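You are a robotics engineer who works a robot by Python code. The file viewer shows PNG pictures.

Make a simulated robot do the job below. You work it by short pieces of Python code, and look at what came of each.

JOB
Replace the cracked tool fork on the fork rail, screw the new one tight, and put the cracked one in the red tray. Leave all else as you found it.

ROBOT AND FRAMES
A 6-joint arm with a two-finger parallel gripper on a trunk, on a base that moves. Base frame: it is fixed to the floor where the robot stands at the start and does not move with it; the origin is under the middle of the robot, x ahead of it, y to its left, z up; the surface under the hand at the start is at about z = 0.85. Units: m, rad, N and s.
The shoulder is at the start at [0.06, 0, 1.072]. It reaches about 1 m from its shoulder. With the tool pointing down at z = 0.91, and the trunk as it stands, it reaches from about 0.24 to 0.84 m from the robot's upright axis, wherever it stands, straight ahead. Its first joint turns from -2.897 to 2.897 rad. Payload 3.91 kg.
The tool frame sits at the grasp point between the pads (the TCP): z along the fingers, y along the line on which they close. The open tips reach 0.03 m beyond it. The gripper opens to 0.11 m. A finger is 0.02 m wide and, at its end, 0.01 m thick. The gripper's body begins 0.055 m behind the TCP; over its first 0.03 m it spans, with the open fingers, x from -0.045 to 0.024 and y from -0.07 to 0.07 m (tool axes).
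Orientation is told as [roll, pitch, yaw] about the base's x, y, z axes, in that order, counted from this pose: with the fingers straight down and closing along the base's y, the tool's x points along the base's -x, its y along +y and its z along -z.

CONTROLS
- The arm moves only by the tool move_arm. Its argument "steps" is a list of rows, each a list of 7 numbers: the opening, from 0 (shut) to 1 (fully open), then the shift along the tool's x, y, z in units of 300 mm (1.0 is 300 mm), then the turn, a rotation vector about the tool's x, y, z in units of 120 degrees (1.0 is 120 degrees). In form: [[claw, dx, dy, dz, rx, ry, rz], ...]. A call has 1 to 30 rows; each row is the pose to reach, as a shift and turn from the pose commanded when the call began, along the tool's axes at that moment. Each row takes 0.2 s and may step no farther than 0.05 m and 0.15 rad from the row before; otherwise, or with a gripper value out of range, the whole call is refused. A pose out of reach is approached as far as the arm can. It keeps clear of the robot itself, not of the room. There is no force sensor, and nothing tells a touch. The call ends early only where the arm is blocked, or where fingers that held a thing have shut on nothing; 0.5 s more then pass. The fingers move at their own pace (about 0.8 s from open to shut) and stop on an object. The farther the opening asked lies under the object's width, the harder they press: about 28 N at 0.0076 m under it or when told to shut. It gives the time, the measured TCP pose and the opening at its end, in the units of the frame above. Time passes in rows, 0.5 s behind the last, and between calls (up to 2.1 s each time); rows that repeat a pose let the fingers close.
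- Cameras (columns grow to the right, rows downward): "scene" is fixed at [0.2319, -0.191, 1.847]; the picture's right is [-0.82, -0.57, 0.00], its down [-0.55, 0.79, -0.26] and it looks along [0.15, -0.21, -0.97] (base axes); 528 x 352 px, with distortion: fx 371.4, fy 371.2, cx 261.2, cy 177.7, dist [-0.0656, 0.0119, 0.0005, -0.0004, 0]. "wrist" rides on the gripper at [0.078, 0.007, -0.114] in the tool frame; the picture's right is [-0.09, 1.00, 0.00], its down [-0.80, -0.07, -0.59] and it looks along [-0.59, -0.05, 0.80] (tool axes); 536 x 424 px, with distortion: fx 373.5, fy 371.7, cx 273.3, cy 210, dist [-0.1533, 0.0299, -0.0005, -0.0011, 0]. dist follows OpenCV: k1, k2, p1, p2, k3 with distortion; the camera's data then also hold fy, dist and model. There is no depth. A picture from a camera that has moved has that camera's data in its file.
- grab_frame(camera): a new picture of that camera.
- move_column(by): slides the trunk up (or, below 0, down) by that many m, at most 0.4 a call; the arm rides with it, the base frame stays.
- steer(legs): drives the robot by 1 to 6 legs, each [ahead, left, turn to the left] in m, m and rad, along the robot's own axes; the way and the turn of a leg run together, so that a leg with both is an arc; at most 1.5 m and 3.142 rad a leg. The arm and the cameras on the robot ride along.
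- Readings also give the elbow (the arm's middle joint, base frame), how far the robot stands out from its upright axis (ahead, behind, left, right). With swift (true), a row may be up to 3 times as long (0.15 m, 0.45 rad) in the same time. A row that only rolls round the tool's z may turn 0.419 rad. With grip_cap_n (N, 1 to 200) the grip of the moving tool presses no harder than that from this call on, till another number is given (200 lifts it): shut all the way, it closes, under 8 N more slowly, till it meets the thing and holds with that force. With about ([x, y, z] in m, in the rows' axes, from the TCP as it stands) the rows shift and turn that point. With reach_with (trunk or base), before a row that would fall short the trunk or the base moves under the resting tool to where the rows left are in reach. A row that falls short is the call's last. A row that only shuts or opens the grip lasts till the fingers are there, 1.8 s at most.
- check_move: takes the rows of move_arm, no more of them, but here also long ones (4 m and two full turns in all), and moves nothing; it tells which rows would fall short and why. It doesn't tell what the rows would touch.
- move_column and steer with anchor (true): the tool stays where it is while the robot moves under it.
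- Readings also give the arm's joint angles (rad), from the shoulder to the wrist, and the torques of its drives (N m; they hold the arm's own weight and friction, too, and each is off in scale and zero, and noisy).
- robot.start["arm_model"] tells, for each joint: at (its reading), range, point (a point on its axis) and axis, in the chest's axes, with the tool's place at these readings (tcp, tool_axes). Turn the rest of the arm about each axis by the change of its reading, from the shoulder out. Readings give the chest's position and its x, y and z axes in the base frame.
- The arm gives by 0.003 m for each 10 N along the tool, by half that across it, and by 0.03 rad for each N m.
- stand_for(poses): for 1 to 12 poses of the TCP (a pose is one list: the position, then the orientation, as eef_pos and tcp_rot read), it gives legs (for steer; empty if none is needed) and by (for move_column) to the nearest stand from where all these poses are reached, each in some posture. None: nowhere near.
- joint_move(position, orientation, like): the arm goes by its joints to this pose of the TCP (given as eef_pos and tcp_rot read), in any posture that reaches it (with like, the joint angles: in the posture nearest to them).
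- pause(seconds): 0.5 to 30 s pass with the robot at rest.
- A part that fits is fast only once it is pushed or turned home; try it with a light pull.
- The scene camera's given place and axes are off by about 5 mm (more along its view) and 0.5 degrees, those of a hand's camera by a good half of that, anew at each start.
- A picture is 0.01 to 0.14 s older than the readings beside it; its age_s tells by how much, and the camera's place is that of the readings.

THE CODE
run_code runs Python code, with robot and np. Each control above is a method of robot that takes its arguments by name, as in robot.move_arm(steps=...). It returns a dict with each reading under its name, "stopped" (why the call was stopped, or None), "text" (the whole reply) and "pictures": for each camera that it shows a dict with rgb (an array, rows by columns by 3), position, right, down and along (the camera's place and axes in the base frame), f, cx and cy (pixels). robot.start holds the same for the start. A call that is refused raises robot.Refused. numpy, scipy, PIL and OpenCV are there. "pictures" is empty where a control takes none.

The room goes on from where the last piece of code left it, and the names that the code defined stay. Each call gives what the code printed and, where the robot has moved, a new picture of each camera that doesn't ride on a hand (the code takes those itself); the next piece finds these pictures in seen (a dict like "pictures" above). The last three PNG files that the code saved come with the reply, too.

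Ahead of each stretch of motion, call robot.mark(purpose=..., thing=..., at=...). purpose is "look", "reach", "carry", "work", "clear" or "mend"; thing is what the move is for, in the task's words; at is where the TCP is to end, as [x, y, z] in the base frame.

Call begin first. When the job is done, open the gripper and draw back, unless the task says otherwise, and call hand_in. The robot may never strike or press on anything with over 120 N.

Request:
begin()

```text
The code runs in /workdir/runs/start0.
t: 0.0
eef_pos: [0.2892, -0.3291, 1.1523]
tcp_rot: [0.0, 0.0, 0.0]
width: 0.1103
joint angles: [0.796, 0.257, 0.0, 1.578, 0.0, 1.306, -0.796]
joint torques: [-0.72, -13.4, -0.45, -7.78, -1.18, 0.16, 0.0]
elbow: [0.1043, -0.0405, 1.4994]
trunk travel left (down, up): [-0.487, 0.053]
robot x, y, heading: [0.0018, -0.002, -0.002]
stands out: [0.39, 0.28, 0.28, 0.399]
chest position: [-0.0007, -0.002, 1.0727]
chest axes: [[1.0, 0.0, -0.0002], [0.0, 1.0, 0.0008], [0.0002, -0.0008, 1.0]]
at 0 s; pictures: scene
```

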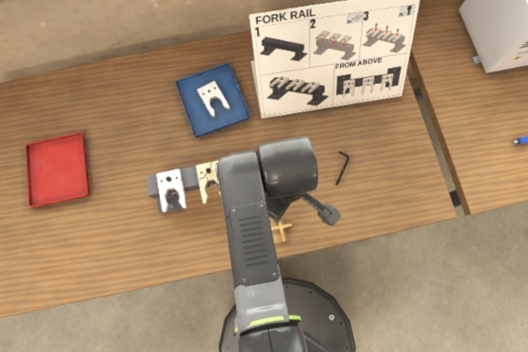

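```python
from PIL import Image
import cv2, json
print({k:v for k,v in robot.start.items() if k not in('pictures',)})
s=robot.grab_frame(camera='scene'); w=robot.grab_frame(camera='wrist')
print(s['text']); print(w['text'])
S=s['pictures']['scene']; W=w['pictures']['wrist']
print({k:v for k,v in S.items() if k!='rgb'})
print({k:v for k,v in W.items() if k!='rgb'})
def up(p,name,k=3,box=None):
    im=Image.fromarray(p['rgb'] if isinstance(p,dict) else p)
    if box: im=im.crop(box)
    im.resize((int(im.width*k),int(im.height*k)),Image.LANCZOS).save(name)
up(S,'s.png',3); up(W,'w.png',2.5)
up(S,'s2.png',7,(240,0,430,130))
```

```text
{'stopped': None, 'text': 't: 0.0\neef_pos: [0.2892, -0.3291, 1.1523]\ntcp_rot: [0.0, 0.0, 0.0]\nwidth: 0.1103\njoint angles: [0.796, 0.257, 0.0, 1.578, 0.0, 1.306, -0.796]\njoint torques: [-0.72, -13.4, -0.45, -7.78, -1.18, 0.16, 0.0]\nelbow: [0.1043, -0.0405, 1.4994]\ntrunk travel left (down, up): [-0.487, 0.053]\nrobot x, y, heading: [0.0018, -0.002, -0.002]\nstands out: [0.39, 0.28, 0.28, 0.399]\nchest position: [-0.0007, -0.002, 1.0727]\nchest axes: [[1.0, 0.0, -0.0002], [0.0, 1.0, 0.0008], [0.0002, -0.0008, 1.0]]', 't': 0.0, 'eef_pos': [0.2892, -0.3291, 1.1523], 'tcp_rot': [0.0, 0.0, 0.0], 'width': 0.1103, 'joint angles': [0.796, 0.257, 0.0, 1.578, 0.0, 1.306, -0.796], 'joint torques': [-0.72, -13.4, -0.45, -7.78, -1.18, 0.16, 0.0], 'elbow': [0.1043, -0.0405, 1.4994], 'trunk travel left (down, up)': [-0.487, 0.053], 'robot x, y, heading': [0.0018, -0.002, -0.002], 'stands out': [0.39, 0.28, 0.28, 0.399], 'chest position': [-0.0007, -0.002, 1.0727], 'chest axes': [[1.0, 0.0, -0.0002], [0.0, 1.0, 0.0008], [0.0002, -0.0008, 1.0]], 'arm_model': {'at': [0.79517, 0.25709, 0.0, 1.57848, 0.0, 1.30603, -0.79535], 'range': [[-2.86234, 2.86234],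 [-1.46608, 2.05949], [0.0, 0.0], [0.03491, 2.6529], [-2.86234, 2.86234], [-2.00713, 2.00713], [-3.00197, 3.00197]], 'point': [[0.0598, 0.0007, -0.1799], [0.0598, 0.0009, 0.0001], [0.0828, -0.0224, 0.1249], [0.1024, -0.0423, 0.4288], [0.1711, -0.1124, 0.3504], [0.2901, -0.3267, 0.2866], [0.2901, -0.3268, 0.2166]], 'axis': [[0.0002, -0.0008, -1.0], [0.7139, 0.7002, -0.0005], [0.0, 0.0, 0.0], [0.7139, 0.7002, -0.0005], [0.6759, -0.6893, -0.261], [0.7139, 0.7002, -0.0005], [0.0001, -0.0009, -1.0]], 'slides': [False, False, False, False, False, False, False], 'tcp': [0.2901, -0.3269, 0.0816], 'tool_axes': [[-1.0, -0.0003, -0.0001], [-0.0003, 1.0, -0.0009], [0.0001, -0.0009, -1.0]]}}
taken
taken
{'position': array([ 0.2319, -0.191 ,  1.847 ]), 'right': array([-0.8219, -0.5696,  0.    ]), 'down': array([-0.5502,  0.794 , -0.2586]), 'along': array([ 0.1473, -0.2125, -0.966 ]), 'f': 371.4, 'cx': 261.2, 'cy': 177.7, 'fy': 371.2, 'dist': array([-0.0656,  0.0119,  0.0005, -0.0004,  0.    ]), 'model': 'radial', 'age_s': 0.071}
{'position': array([ 0.2113, -0.3225,  1.266 ]), 'right': array([0.0887, 0.9961, 0.0012]), 'down': array([ 0.8004, -0.0719,  0.5951]), 'along': array([ 0.5928, -0.0519, -0.8037]), 'f': 373.5, 'cx': 273.3, 'cy': 210.0, 'fy': 371.7, 'dist': array([-0.1533,  0.0299, -0.0005, -0.0011,  0.    ]), 'model': 'radial', 'age_s': 0.075}
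at 0 s; pictures: s.png, w.png, s2.png
```

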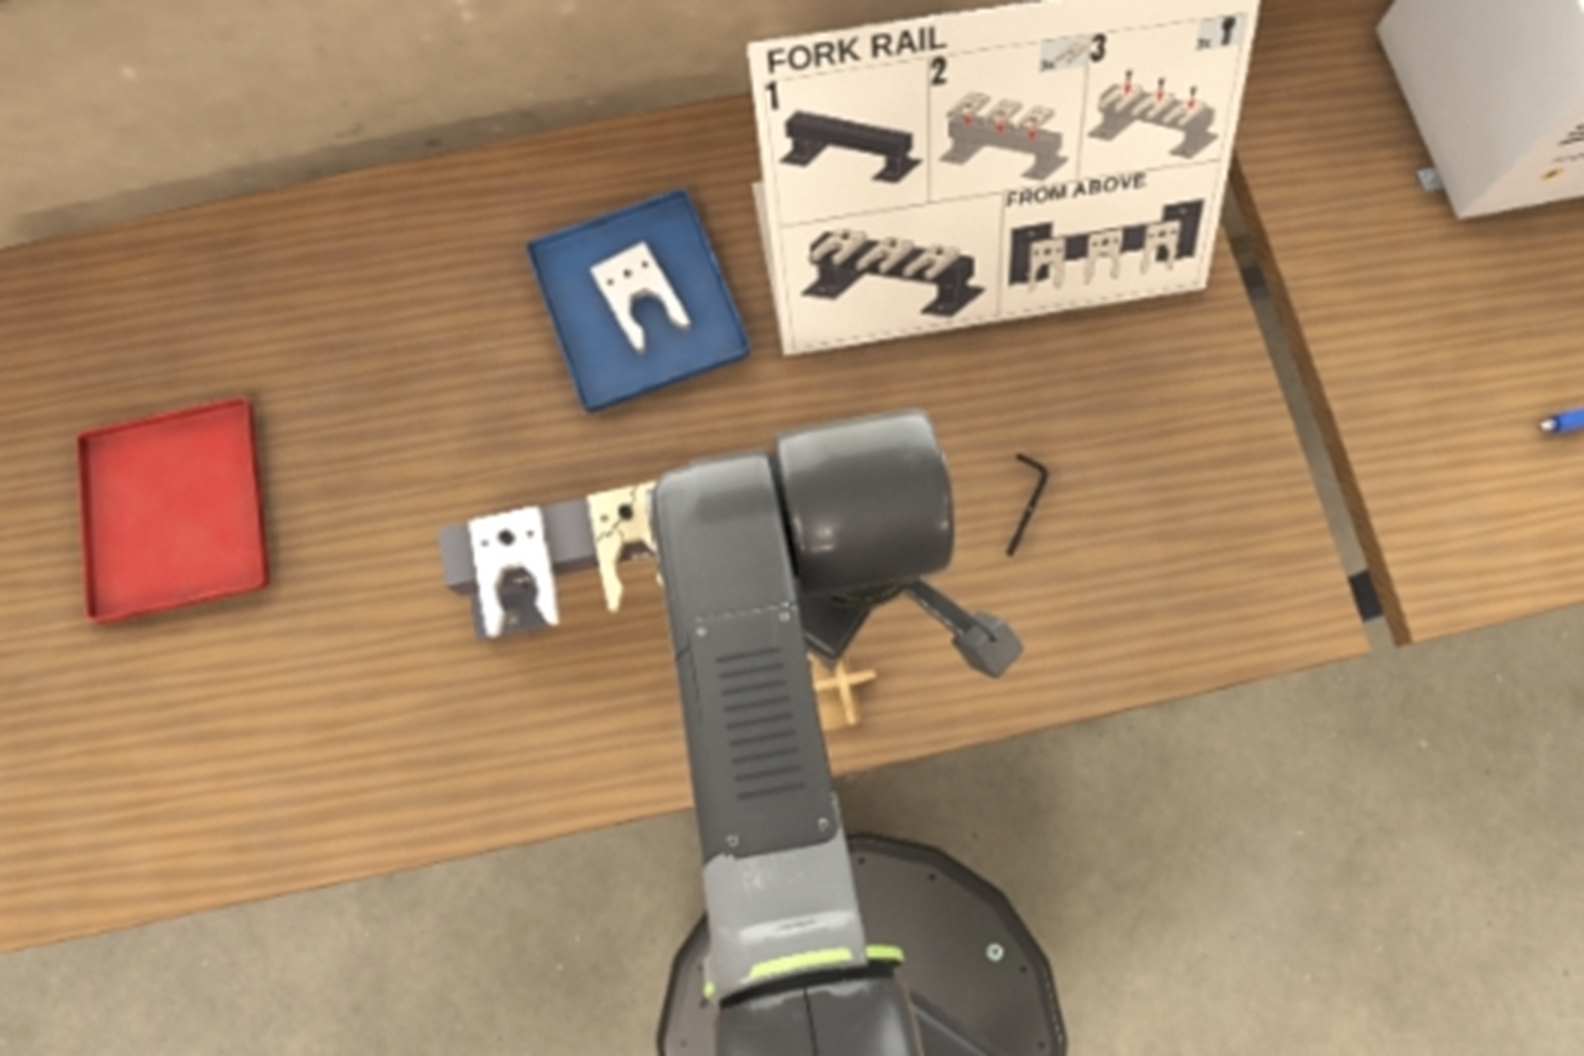

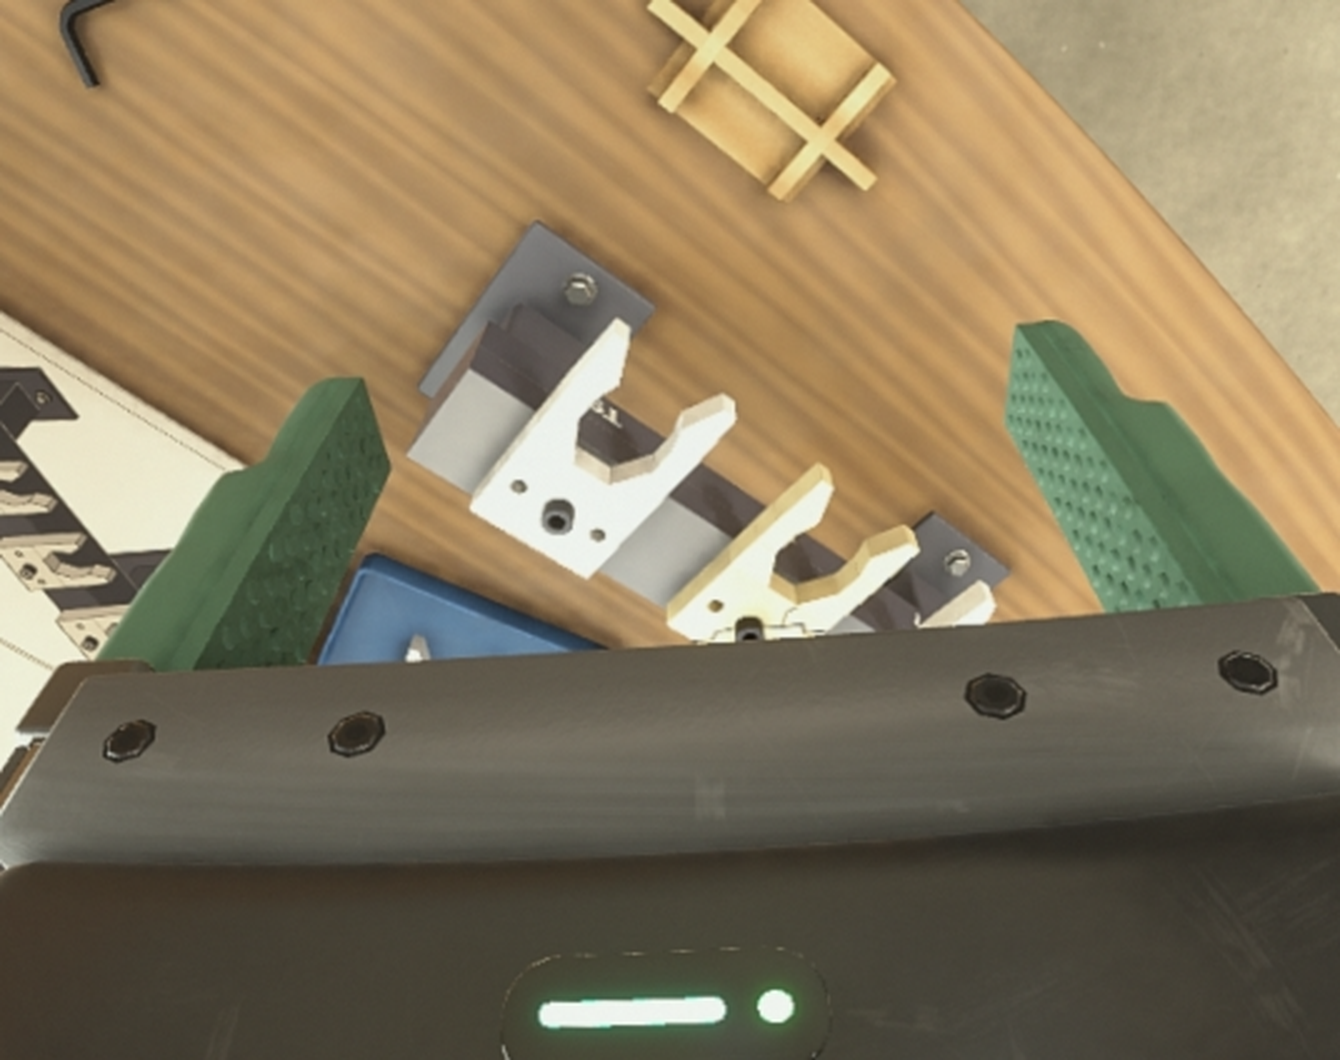

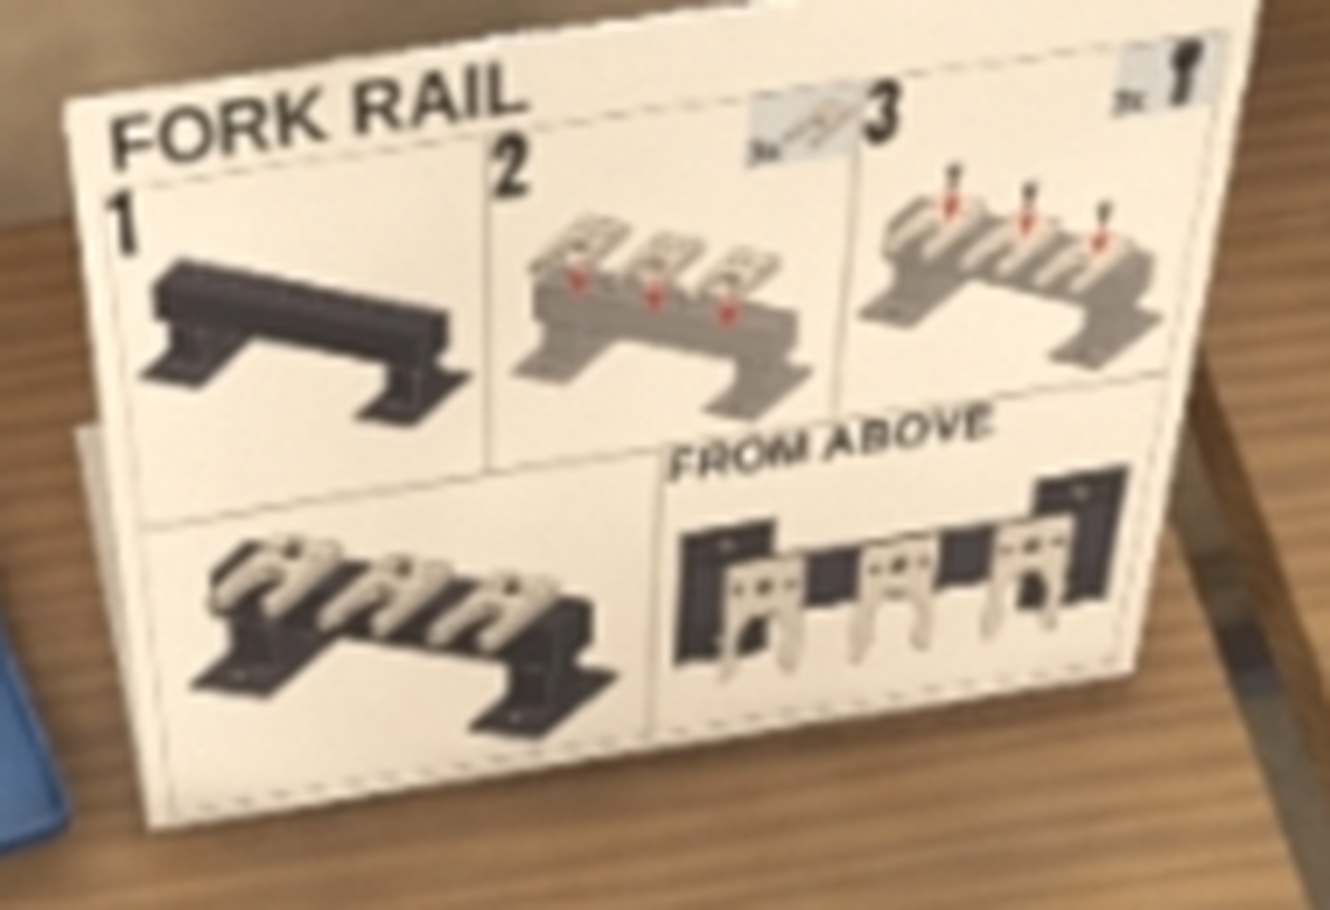

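```python
up(W,'a.png',6,(150,70,420,270))
up(W,'b.png',7,(230,0,390,100))
up(S,'c.png',8,(240,130,380,260))
```

```text
at 0 s; pictures: a.png, b.png, c.png
```

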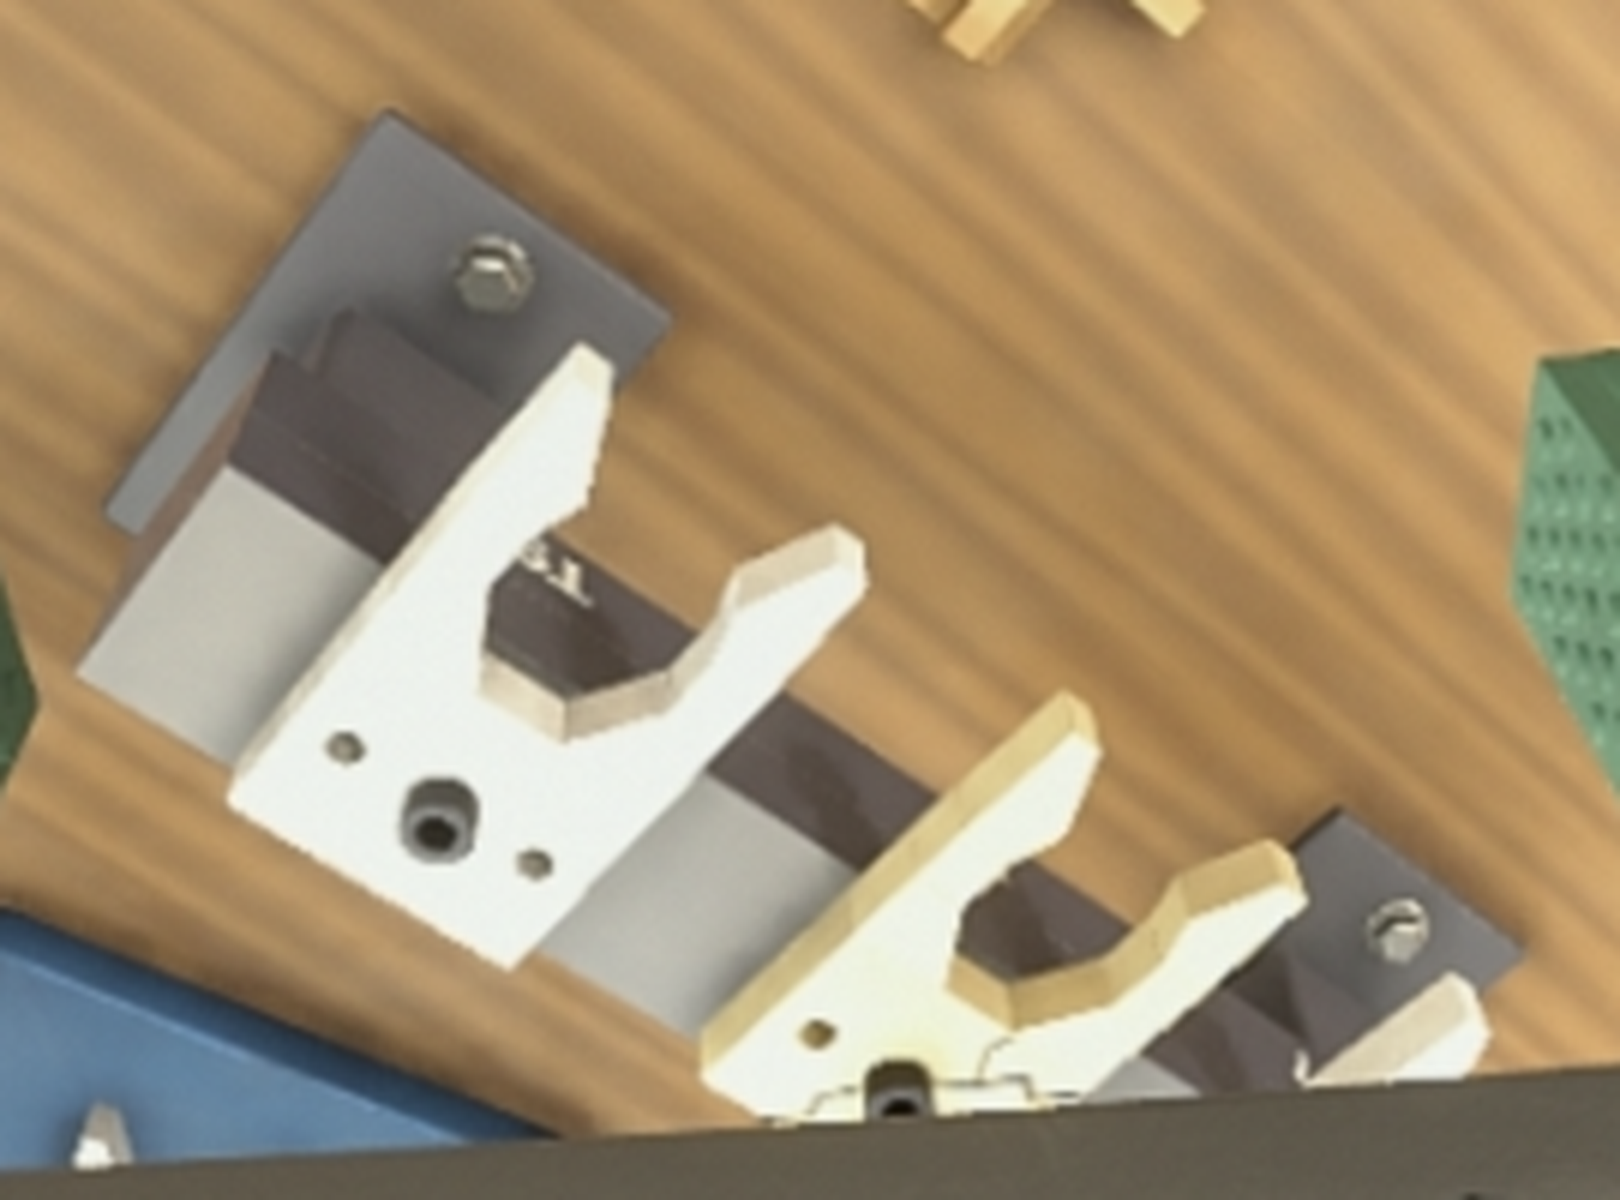

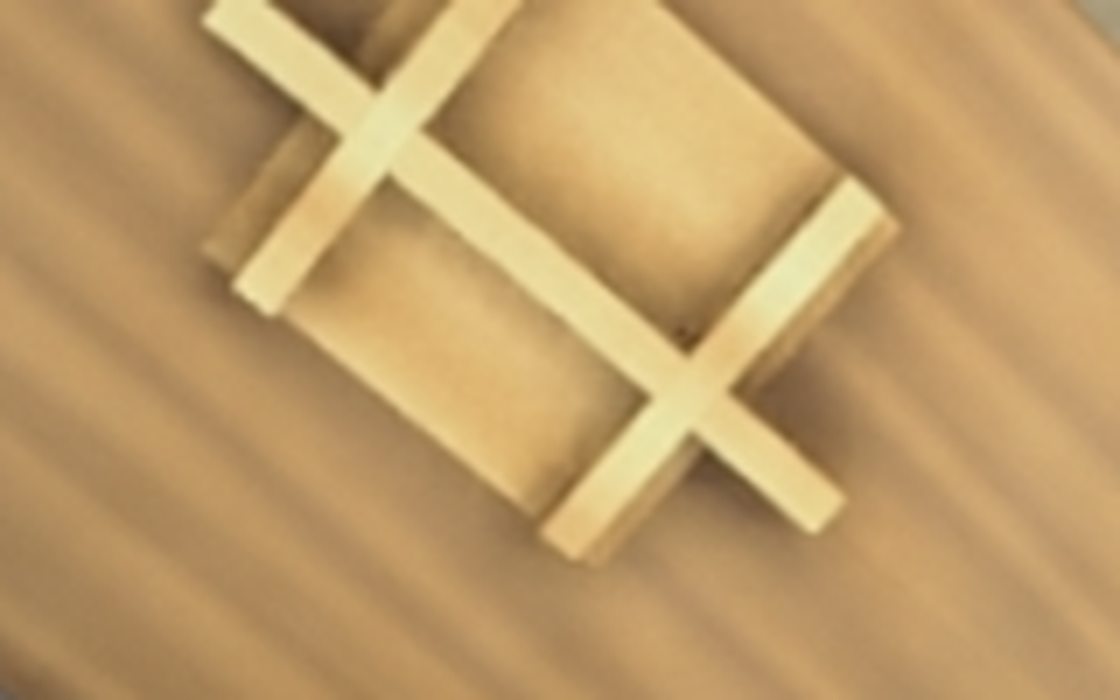

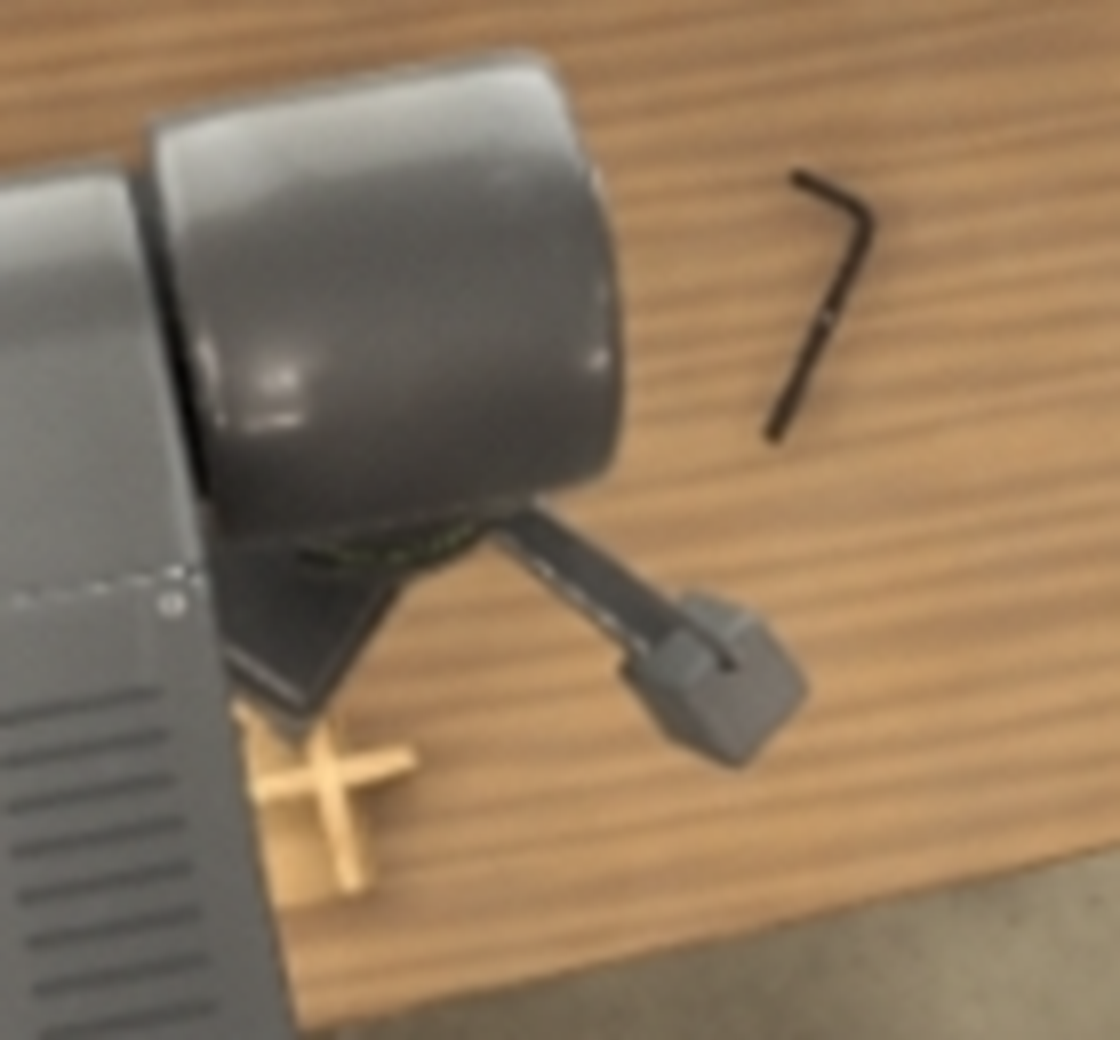

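```python
from scipy.spatial.transform import Rotation as Rot
from scipy.optimize import least_squares
np.set_printoptions(precision=4,suppress=True,linewidth=160)
def Kof(p): return np.array([[p['f'],0,p['cx']],[0,p['fy'],p['cy']],[0,0,1.]])
def Rc(p):
    M=np.array([p['right'],p['down'],p['along']]).T
    u,s,vt=np.linalg.svd(M); return u@vt
def ray(p,uv):
    x=cv2.undistortPointsIter(np.array([[uv]],float),Kof(p),np.array(p['dist'],float),None,None,(3,100,1e-9))[0,0]
    d=Rc(p)@np.array([x[0],x[1],1.]); return np.array(p['position'],float),d/np.linalg.norm(d)
def onz(p,uv,z):
    o,d=ray(p,uv); return o+d*(z-o[2])/d[2]
def proj(p,X):
    X=np.atleast_2d(X).astype(float); c=(X-p['position'])@Rc(p)
    return cv2.projectPoints(c,np.zeros(3),np.zeros(3),Kof(p),np.array(p['dist'],float))[0][:,0]
def tri(obs):
    A=np.zeros((3,3));b=np.zeros(3)
    for p,uv in obs:
        o,d=ray(p,uv);M=np.eye(3)-np.outer(d,d);A+=M;b+=M@o
    X=np.linalg.solve(A,b)
    return X,[np.round(proj(p,X)[0]-uv,2) for p,uv in obs]
def px(box,k,x,y): return (box[0]+(x+.5)/k-.5, box[1]+(y+.5)/k-.5)
S0,W0=S,W
b0=(0,0)
print('mid screw',tri([(S,px(b0,3,626,512)),(W,px((150,70),6,899,1106))]))
print('key short tip',tri([(S,px((240,130),8,792,177)),(W,px(b0,2.5,94,86))]))
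print('mid fork tip',tri([(S,px(b0,3,614,610)),(W,px((150,70),6,1297,888))]))
print('wood end',tri([(S,px((240,130),8,414,760)),(W,px((230,0),7,222,0)))]))
for n,uv in dict(keytip=px((240,130),8,792,177),bend=px((240,130),8,872,215),long=px((240,130),8,772,440),red=px(b0,3,172,510),blue=px(b0,3,638,300),newhole=px(b0,3,627,273)).items(): print(n,onz(S,uv,0.853))
up(S,'a.png',8,(135,140,245,225)); up(S,'b.png',9,(165,55,265,145))
```

```text
Traceback (most recent call last):
  File "code3", line 29
    print('wood end',tri([(S,px((240,130),8,414,760)),(W,px((230,0),7,222,0)))]))
                                                                             ^
SyntaxError: closing parenthesis ')' does not match opening parenthesis '['
at 0 s; pictures: none, as the robot has not moved
```

```python
from scipy.spatial.transform import Rotation as Rot
from scipy.optimize import least_squares
np.set_printoptions(precision=4,suppress=True,linewidth=160)
def Kof(p): return np.array([[p['f'],0,p['cx']],[0,p['fy'],p['cy']],[0,0,1.]])
def Rc(p):
    M=np.array([p['right'],p['down'],p['along']]).T
    u,s,vt=np.linalg.svd(M); return u@vt
def ray(p,uv):
    k1,k2,p1,p2,k3=p['dist']
    xd=(uv[0]-p['cx'])/p['f'];yd=(uv[1]-p['cy'])/p['fy'];x,y=xd,yd
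    for _ in range(40):
        r2=x*x+y*y;c=1+k1*r2+k2*r2*r2
        x,y=(xd-2*p1*x*y-p2*(r2+2*x*x))/c,(yd-p1*(r2+2*y*y)-2*p2*x*y)/c
    d=Rc(p)@np.array([x,y,1.]); return np.array(p['position'],float),d/np.linalg.norm(d)
def onz(p,uv,z):
    o,d=ray(p,uv); return o+d*(z-o[2])/d[2]
def proj(p,X):
    X=np.atleast_2d(X).astype(float); c=(X-p['position'])@Rc(p)
    k1,k2,p1,p2,k3=p['dist'];x=c[:,0]/c[:,2];y=c[:,1]/c[:,2];r2=x*x+y*y;cc=1+k1*r2+k2*r2*r2
    return np.c_[p['f']*(x*cc+2*p1*x*y+p2*(r2+2*x*x))+p['cx'],p['fy']*(y*cc+p1*(r2+2*y*y)+2*p2*x*y)+p['cy']]
def tri(obs):
    A=np.zeros((3,3));b=np.zeros(3)
    for p,uv in obs:
        o,d=ray(p,uv);M=np.eye(3)-np.outer(d,d);A+=M;b+=M@o
    X=np.linalg.solve(A,b)
    return X,[np.round(proj(p,X)[0]-uv,2) for p,uv in obs]
def px(box,k,x,y): return (box[0]+(x+.5)/k-.5, box[1]+(y+.5)/k-.5)
S0,W0=S,W
b0=(0,0)
print('mid screw',tri([(S,px(b0,3,626,512)),(W,px((150,70),6,899,1106))]))
print('key short tip',tri([(S,px((240,130),8,792,177)),(W,px(b0,2.5,94,86))]))
print('mid fork tip',tri([(S,px(b0,3,614,610)),(W,px((150,70),6,1297,888))]))
print('wood end',tri([(S,px((240,130),8,414,760)),(W,px((230,0),7,222,0))]))
for n,uv in dict(keytip=px((240,130),8,792,177),bend=px((240,130),8,872,215),long=px((240,130),8,772,440),red=px(b0,3,172,510),blue=px(b0,3,638,300),newhole=px(b0,3,627,273)).items(): print(n,onz(S,uv,0.853))
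up(S,'a.png',8,(135,140,245,225)); up(S,'b.png',9,(165,55,265,145))
```

```text
mid screw (array([ 0.4783, -0.3209,  0.9849]), [array([-0.31,  0.84]), array([-1.93,  0.8 ])])
key short tip (array([ 0.2517, -0.6098,  0.8179]), [array([-1.6 , -0.31]), array([-2.74, -3.32])])
mid fork tip (array([ 0.4389, -0.2527,  0.9815]), [array([-0.03,  0.34]), array([-0.7 ,  0.46])])
wood end (array([ 0.2421, -0.3339,  0.9471]), [array([-0.05, -0.14]), array([ 0.22, -0.42])])
keytip [ 0.2468 -0.5973  0.853 ]
bend [ 0.216  -0.6015  0.853 ]
long [ 0.2022 -0.5114  0.853 ]
red [ 0.8738 -0.0989  0.853 ]
blue [ 0.6377 -0.5235  0.853 ]
newhole [ 0.6644 -0.541   0.853 ]
at 0 s; pictures: a.png, b.png
```

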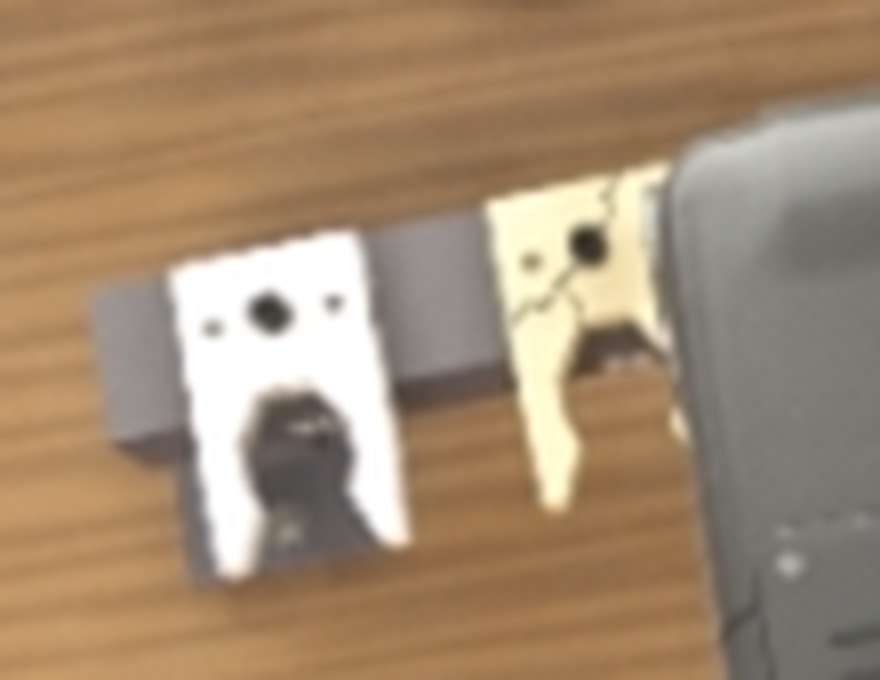

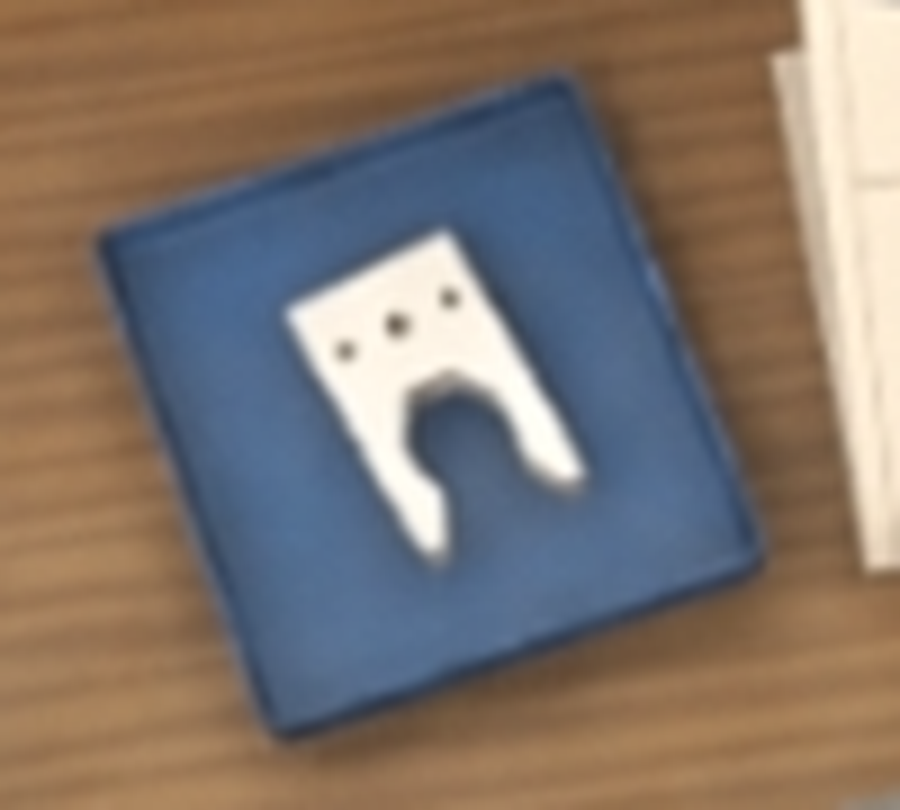

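```python
R0=np.diag([-1.,1,-1])
def R_of(rpy): return Rot.from_euler('xyz',rpy).as_matrix()@R0
def rpy_of(R): return Rot.from_matrix(R@R0.T).as_euler('xyz')
def Rz(a): return Rot.from_euler('z',a).as_matrix()
def Rdown(yawdeg): return R_of([0,0,np.radians(yawdeg)])
cmd={'p':np.array(robot.start['eef_pos'],float),'R':R_of(robot.start['tcp_rot']),'g':1.0}
LOG=[]; last=robot.start
def rows_of(poses):
    out=[]
    for p,R,g in poses:
        d=cmd['R'].T@(np.array(p)-cmd['p'])/0.3
        r=Rot.from_matrix(cmd['R'].T@R).as_rotvec()/np.radians(120)
        out.append([float(np.clip(g,0,1))]+d.tolist()+r.tolist())
    return out
def report(r):
    e=np.array(r['eef_pos'])-cmd['p']; er=Rot.from_matrix(R_of(r['tcp_rot'])@cmd['R'].T).as_rotvec()
    print('t',r['t'],'pos',r['eef_pos'],'err mm',np.round(e*1000,1),'rot err',np.round(er,4),'w',r['width'],'stopped',r['stopped'])
    print('   q',r['joint angles'],'tau',r['joint torques'])
def send(poses,quiet=False,**kw):
    global last
    for i in range(0,len(poses),30):
        ch=poses[i:i+30]
        r=robot.move_arm(steps=rows_of(ch),**kw)
        cmd['p'],cmd['R'],cmd['g']=np.array(ch[-1][0],float),ch[-1][1].copy(),ch[-1][2]
        last=r; LOG.append((dict(cmd),{k:v for k,v in r.items() if k!='pictures'}))
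        if not quiet: report(r)
        if r['stopped']: print('STOPPED',r['text']); break
    return r
def line(p1,R1,g1=None,v=0.04,w=0.13,n=None,frm=None,ease=True):
    p0,Ra,g0=frm if frm else (cmd['p'],cmd['R'],cmd['g'])
    if g1 is None: g1=g0
    if R1 is None: R1=Ra
    p1=np.array(p1,float); rv=Rot.from_matrix(Ra.T@R1).as_rotvec()
    if n is None: n=int(np.ceil(max(np.linalg.norm(p1-p0)/v,np.linalg.norm(rv)/w,1e-6)*(1.2 if ease else 1)))
    out=[]
    for i in range(1,n+1):
        s=i/n
        if ease: s=s-0.2*np.sin(2*np.pi*s)/(2*np.pi)
        out.append((p0+(p1-p0)*s,Ra@Rot.from_rotvec(rv*s).as_matrix(),g0+(g1-g0)*s))
    return out
PICS={}
def snap(name,n=6,cam='wrist'):
    fr=[robot.grab_frame(camera=cam)['pictures'][cam] for _ in range(n)]
    p=dict(fr[-1]); p['f32']=np.mean([f['rgb'].astype(np.float32) for f in fr],0); p['rgb']=np.clip(p['f32']+.5,0,255).astype(np.uint8)
    p['tp']=np.array(last['eef_pos']); p['tR']=R_of(last['tcp_rot']); p['cp']=cmd['p'].copy(); p['cR']=cmd['R'].copy(); p['w']=last['width']; p['q']=np.array(last['joint angles'])
    p['noise']=float(np.std(fr[0]['rgb'].astype(float)-fr[-1]['rgb']))
    PICS[name]=p; return p
W0=snap('w0'); S0=snap('s0',cam='scene'); print(W0['noise'],S0['noise'])
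tgt=[0.465,-0.335,1.07]
robot.mark(purpose='look',thing='screw of the cracked tool fork',at=tgt)
r=send(line(tgt,Rdown(-115)))
print(r['text'])
W1=snap('w1'); S1=snap('s1',cam='scene'); up(W1,'a.png',2.5); up(S1,'b.png',3)
```

```text
4.088714355149968 1.0961312297224801
t 4.9 pos [0.4663, -0.3316, 1.0693] err mm [ 1.3  3.4 -0.7] rot err [ 0.0013  0.0027 -0.0029] w 0.1103 stopped None
   q [0.56, 0.604, 0.0, 1.344, -0.002, 1.196, 1.447] tau [-1.02, -21.44, -0.49, -7.03, -1.07, -0.01, -0.02]
t: 4.9
eef_pos: [0.4663, -0.3316, 1.0693]
tcp_rot: [-0.003, 0.0, -2.01]
width: 0.1103
joint angles: [0.56, 0.604, 0.0, 1.344, -0.002, 1.196, 1.447]
joint torques: [-1.02, -21.44, -0.49, -7.03, -1.07, -0.01, -0.02]
elbow: [0.2304, -0.1076, 1.4523]
joints allow a turn about the tool's z of: [1.571, -4.363]
trunk travel left (down, up): [-0.487, 0.053]
robot x, y, heading: [0.0018, -0.002, -0.002]
stands out: [0.555, 0.28, 0.28, 0.382]
chest position: [0.0025, -0.0015, 1.0719]
chest axes: [[1.0, 0.0, -0.0009], [0.0, 1.0, 0.001], [0.0009, -0.001, 1.0]]
at 5 s; pictures: scene, a.png, b.png
```

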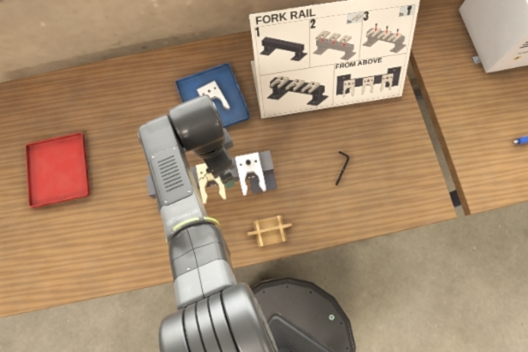

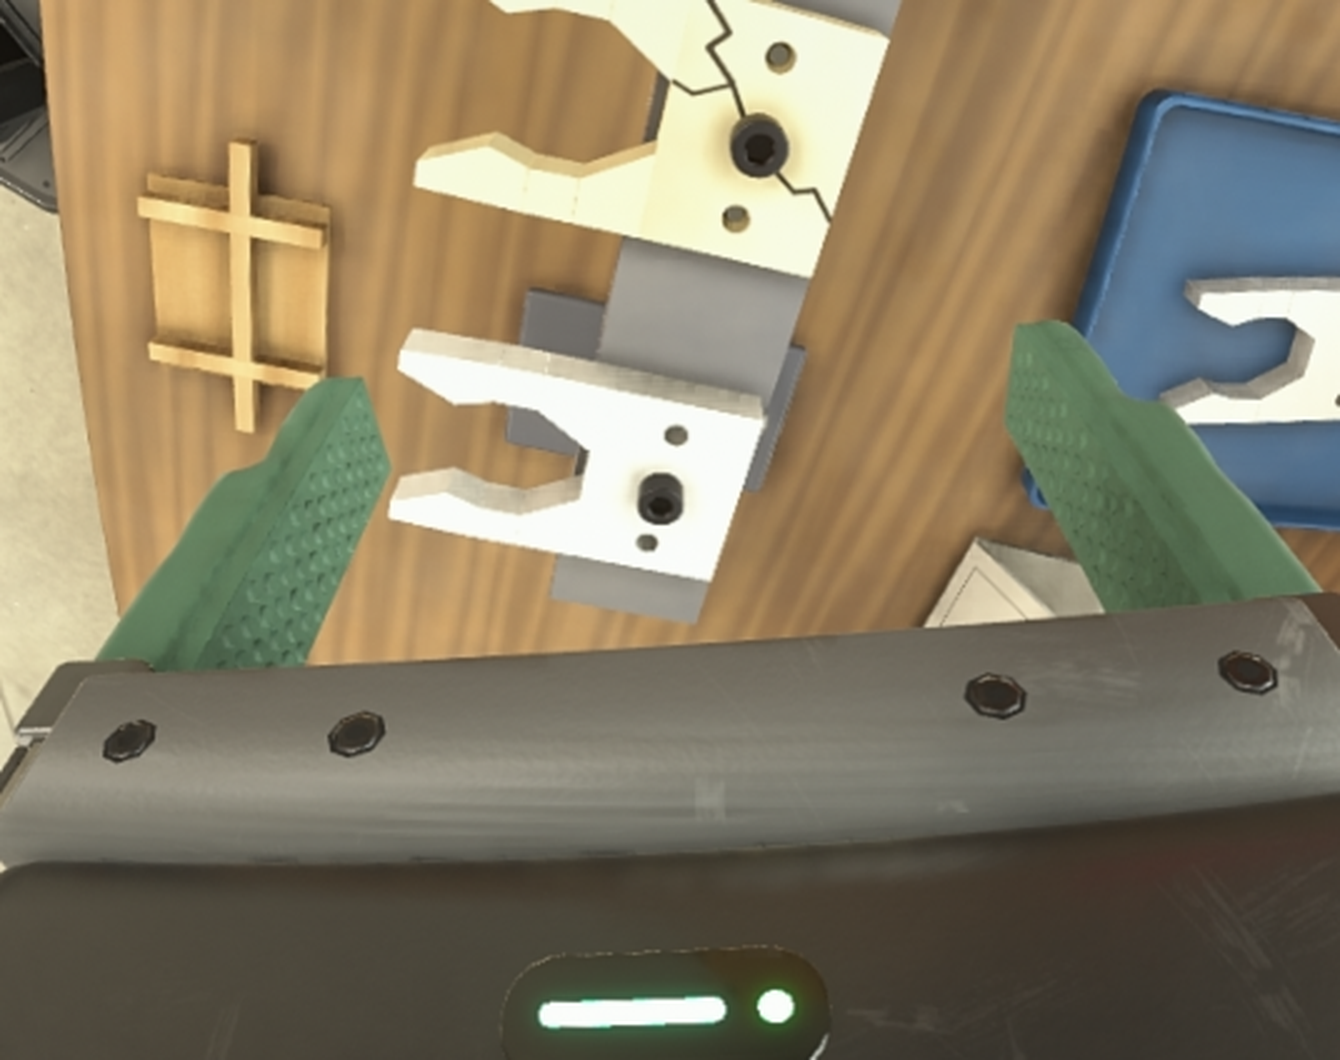

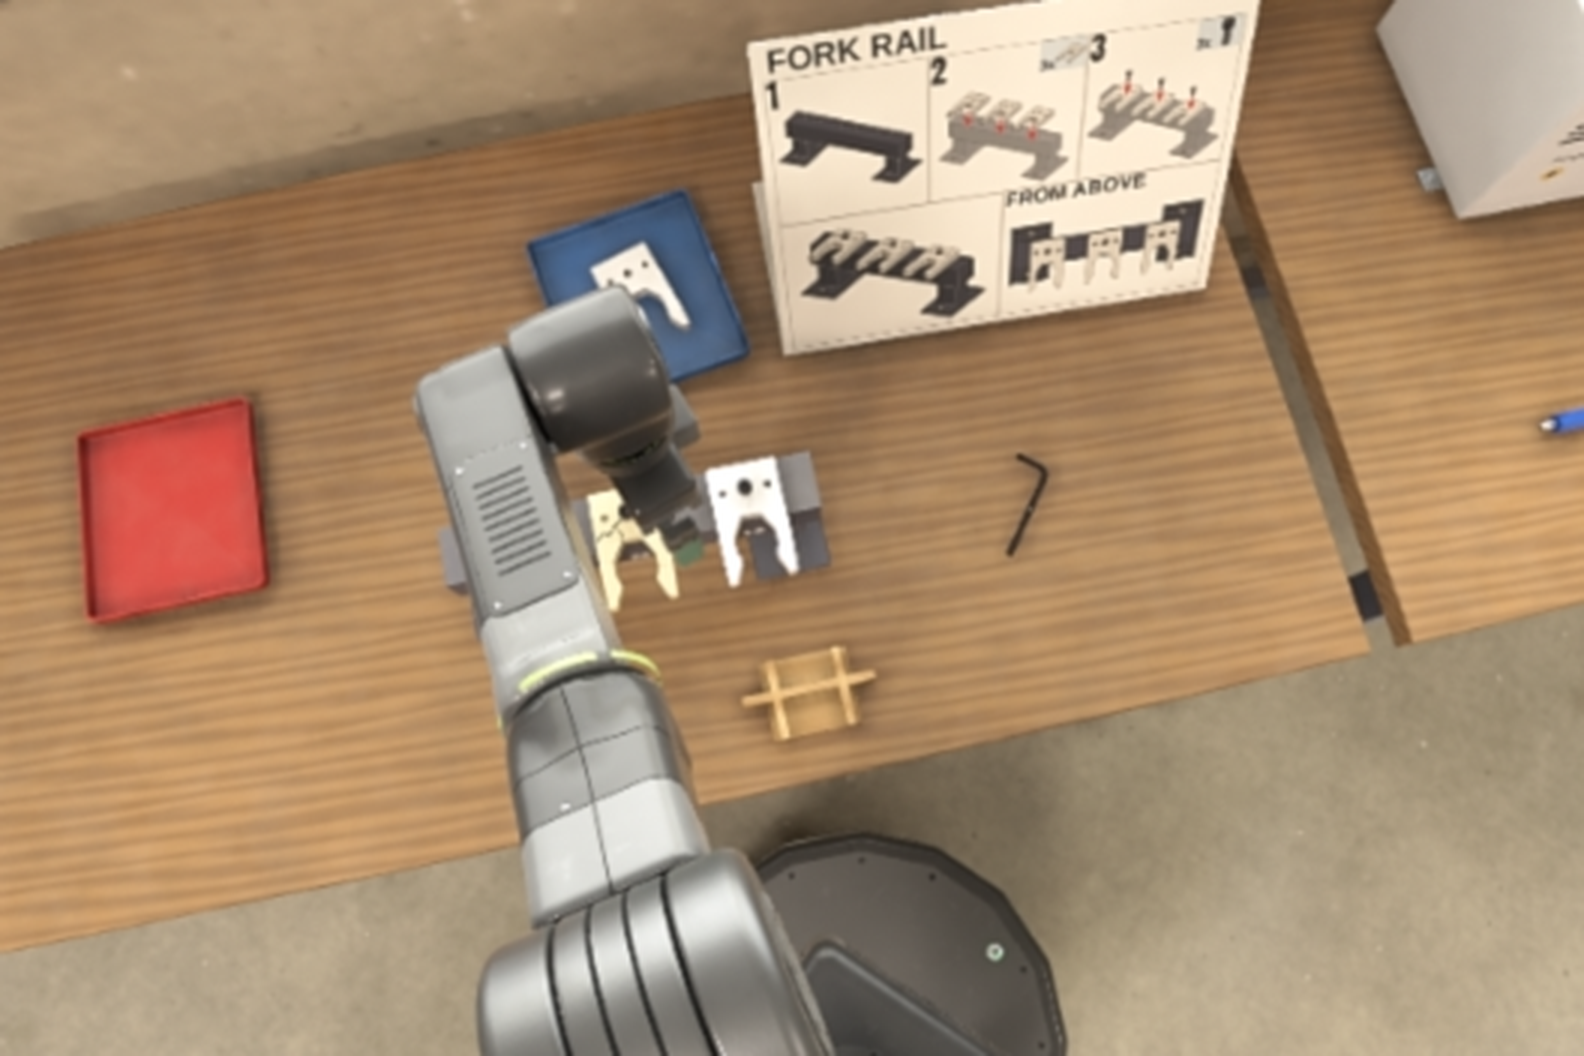

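```python
W1=snap('w1',n=24)
def gam(p,g=0.55): 
    a=p['f32'] if isinstance(p,dict) else p
    return np.clip(255*(a/255.)**g,0,255).astype(np.uint8)
def stretch(p,lo,hi): return np.clip((p['f32']-lo)/(hi-lo)*255,0,255).astype(np.uint8)
up(stretch(W1,0,110),'a.png',24,(284,38,324,78))
up(W1,'b.png',8,(40,45,150,185))
up(W1,'c.png',5,(145,0,375,255))
print(W1['position'],W1['tR'].T@(W1['position']-W1['tp']),W1['tR'].T@Rc(W1))
print(W0['position'],W0['tR'].T@(W0['position']-W0['tp']),W0['tR'].T@Rc(W0))
```

```text
[ 0.5045 -0.2645  1.1819] [ 0.077   0.0057 -0.1126] [[-0.085  -0.8004 -0.5933]
 [ 0.9964 -0.0684 -0.0504]
 [-0.0002 -0.5955  0.8034]]
[ 0.2113 -0.3225  1.266 ] [ 0.0779  0.0066 -0.1137] [[-0.0887 -0.8004 -0.5928]
 [ 0.9961 -0.0719 -0.0519]
 [-0.0011 -0.5951  0.8037]]
at 5 s; pictures: a.png, b.png, c.png
```

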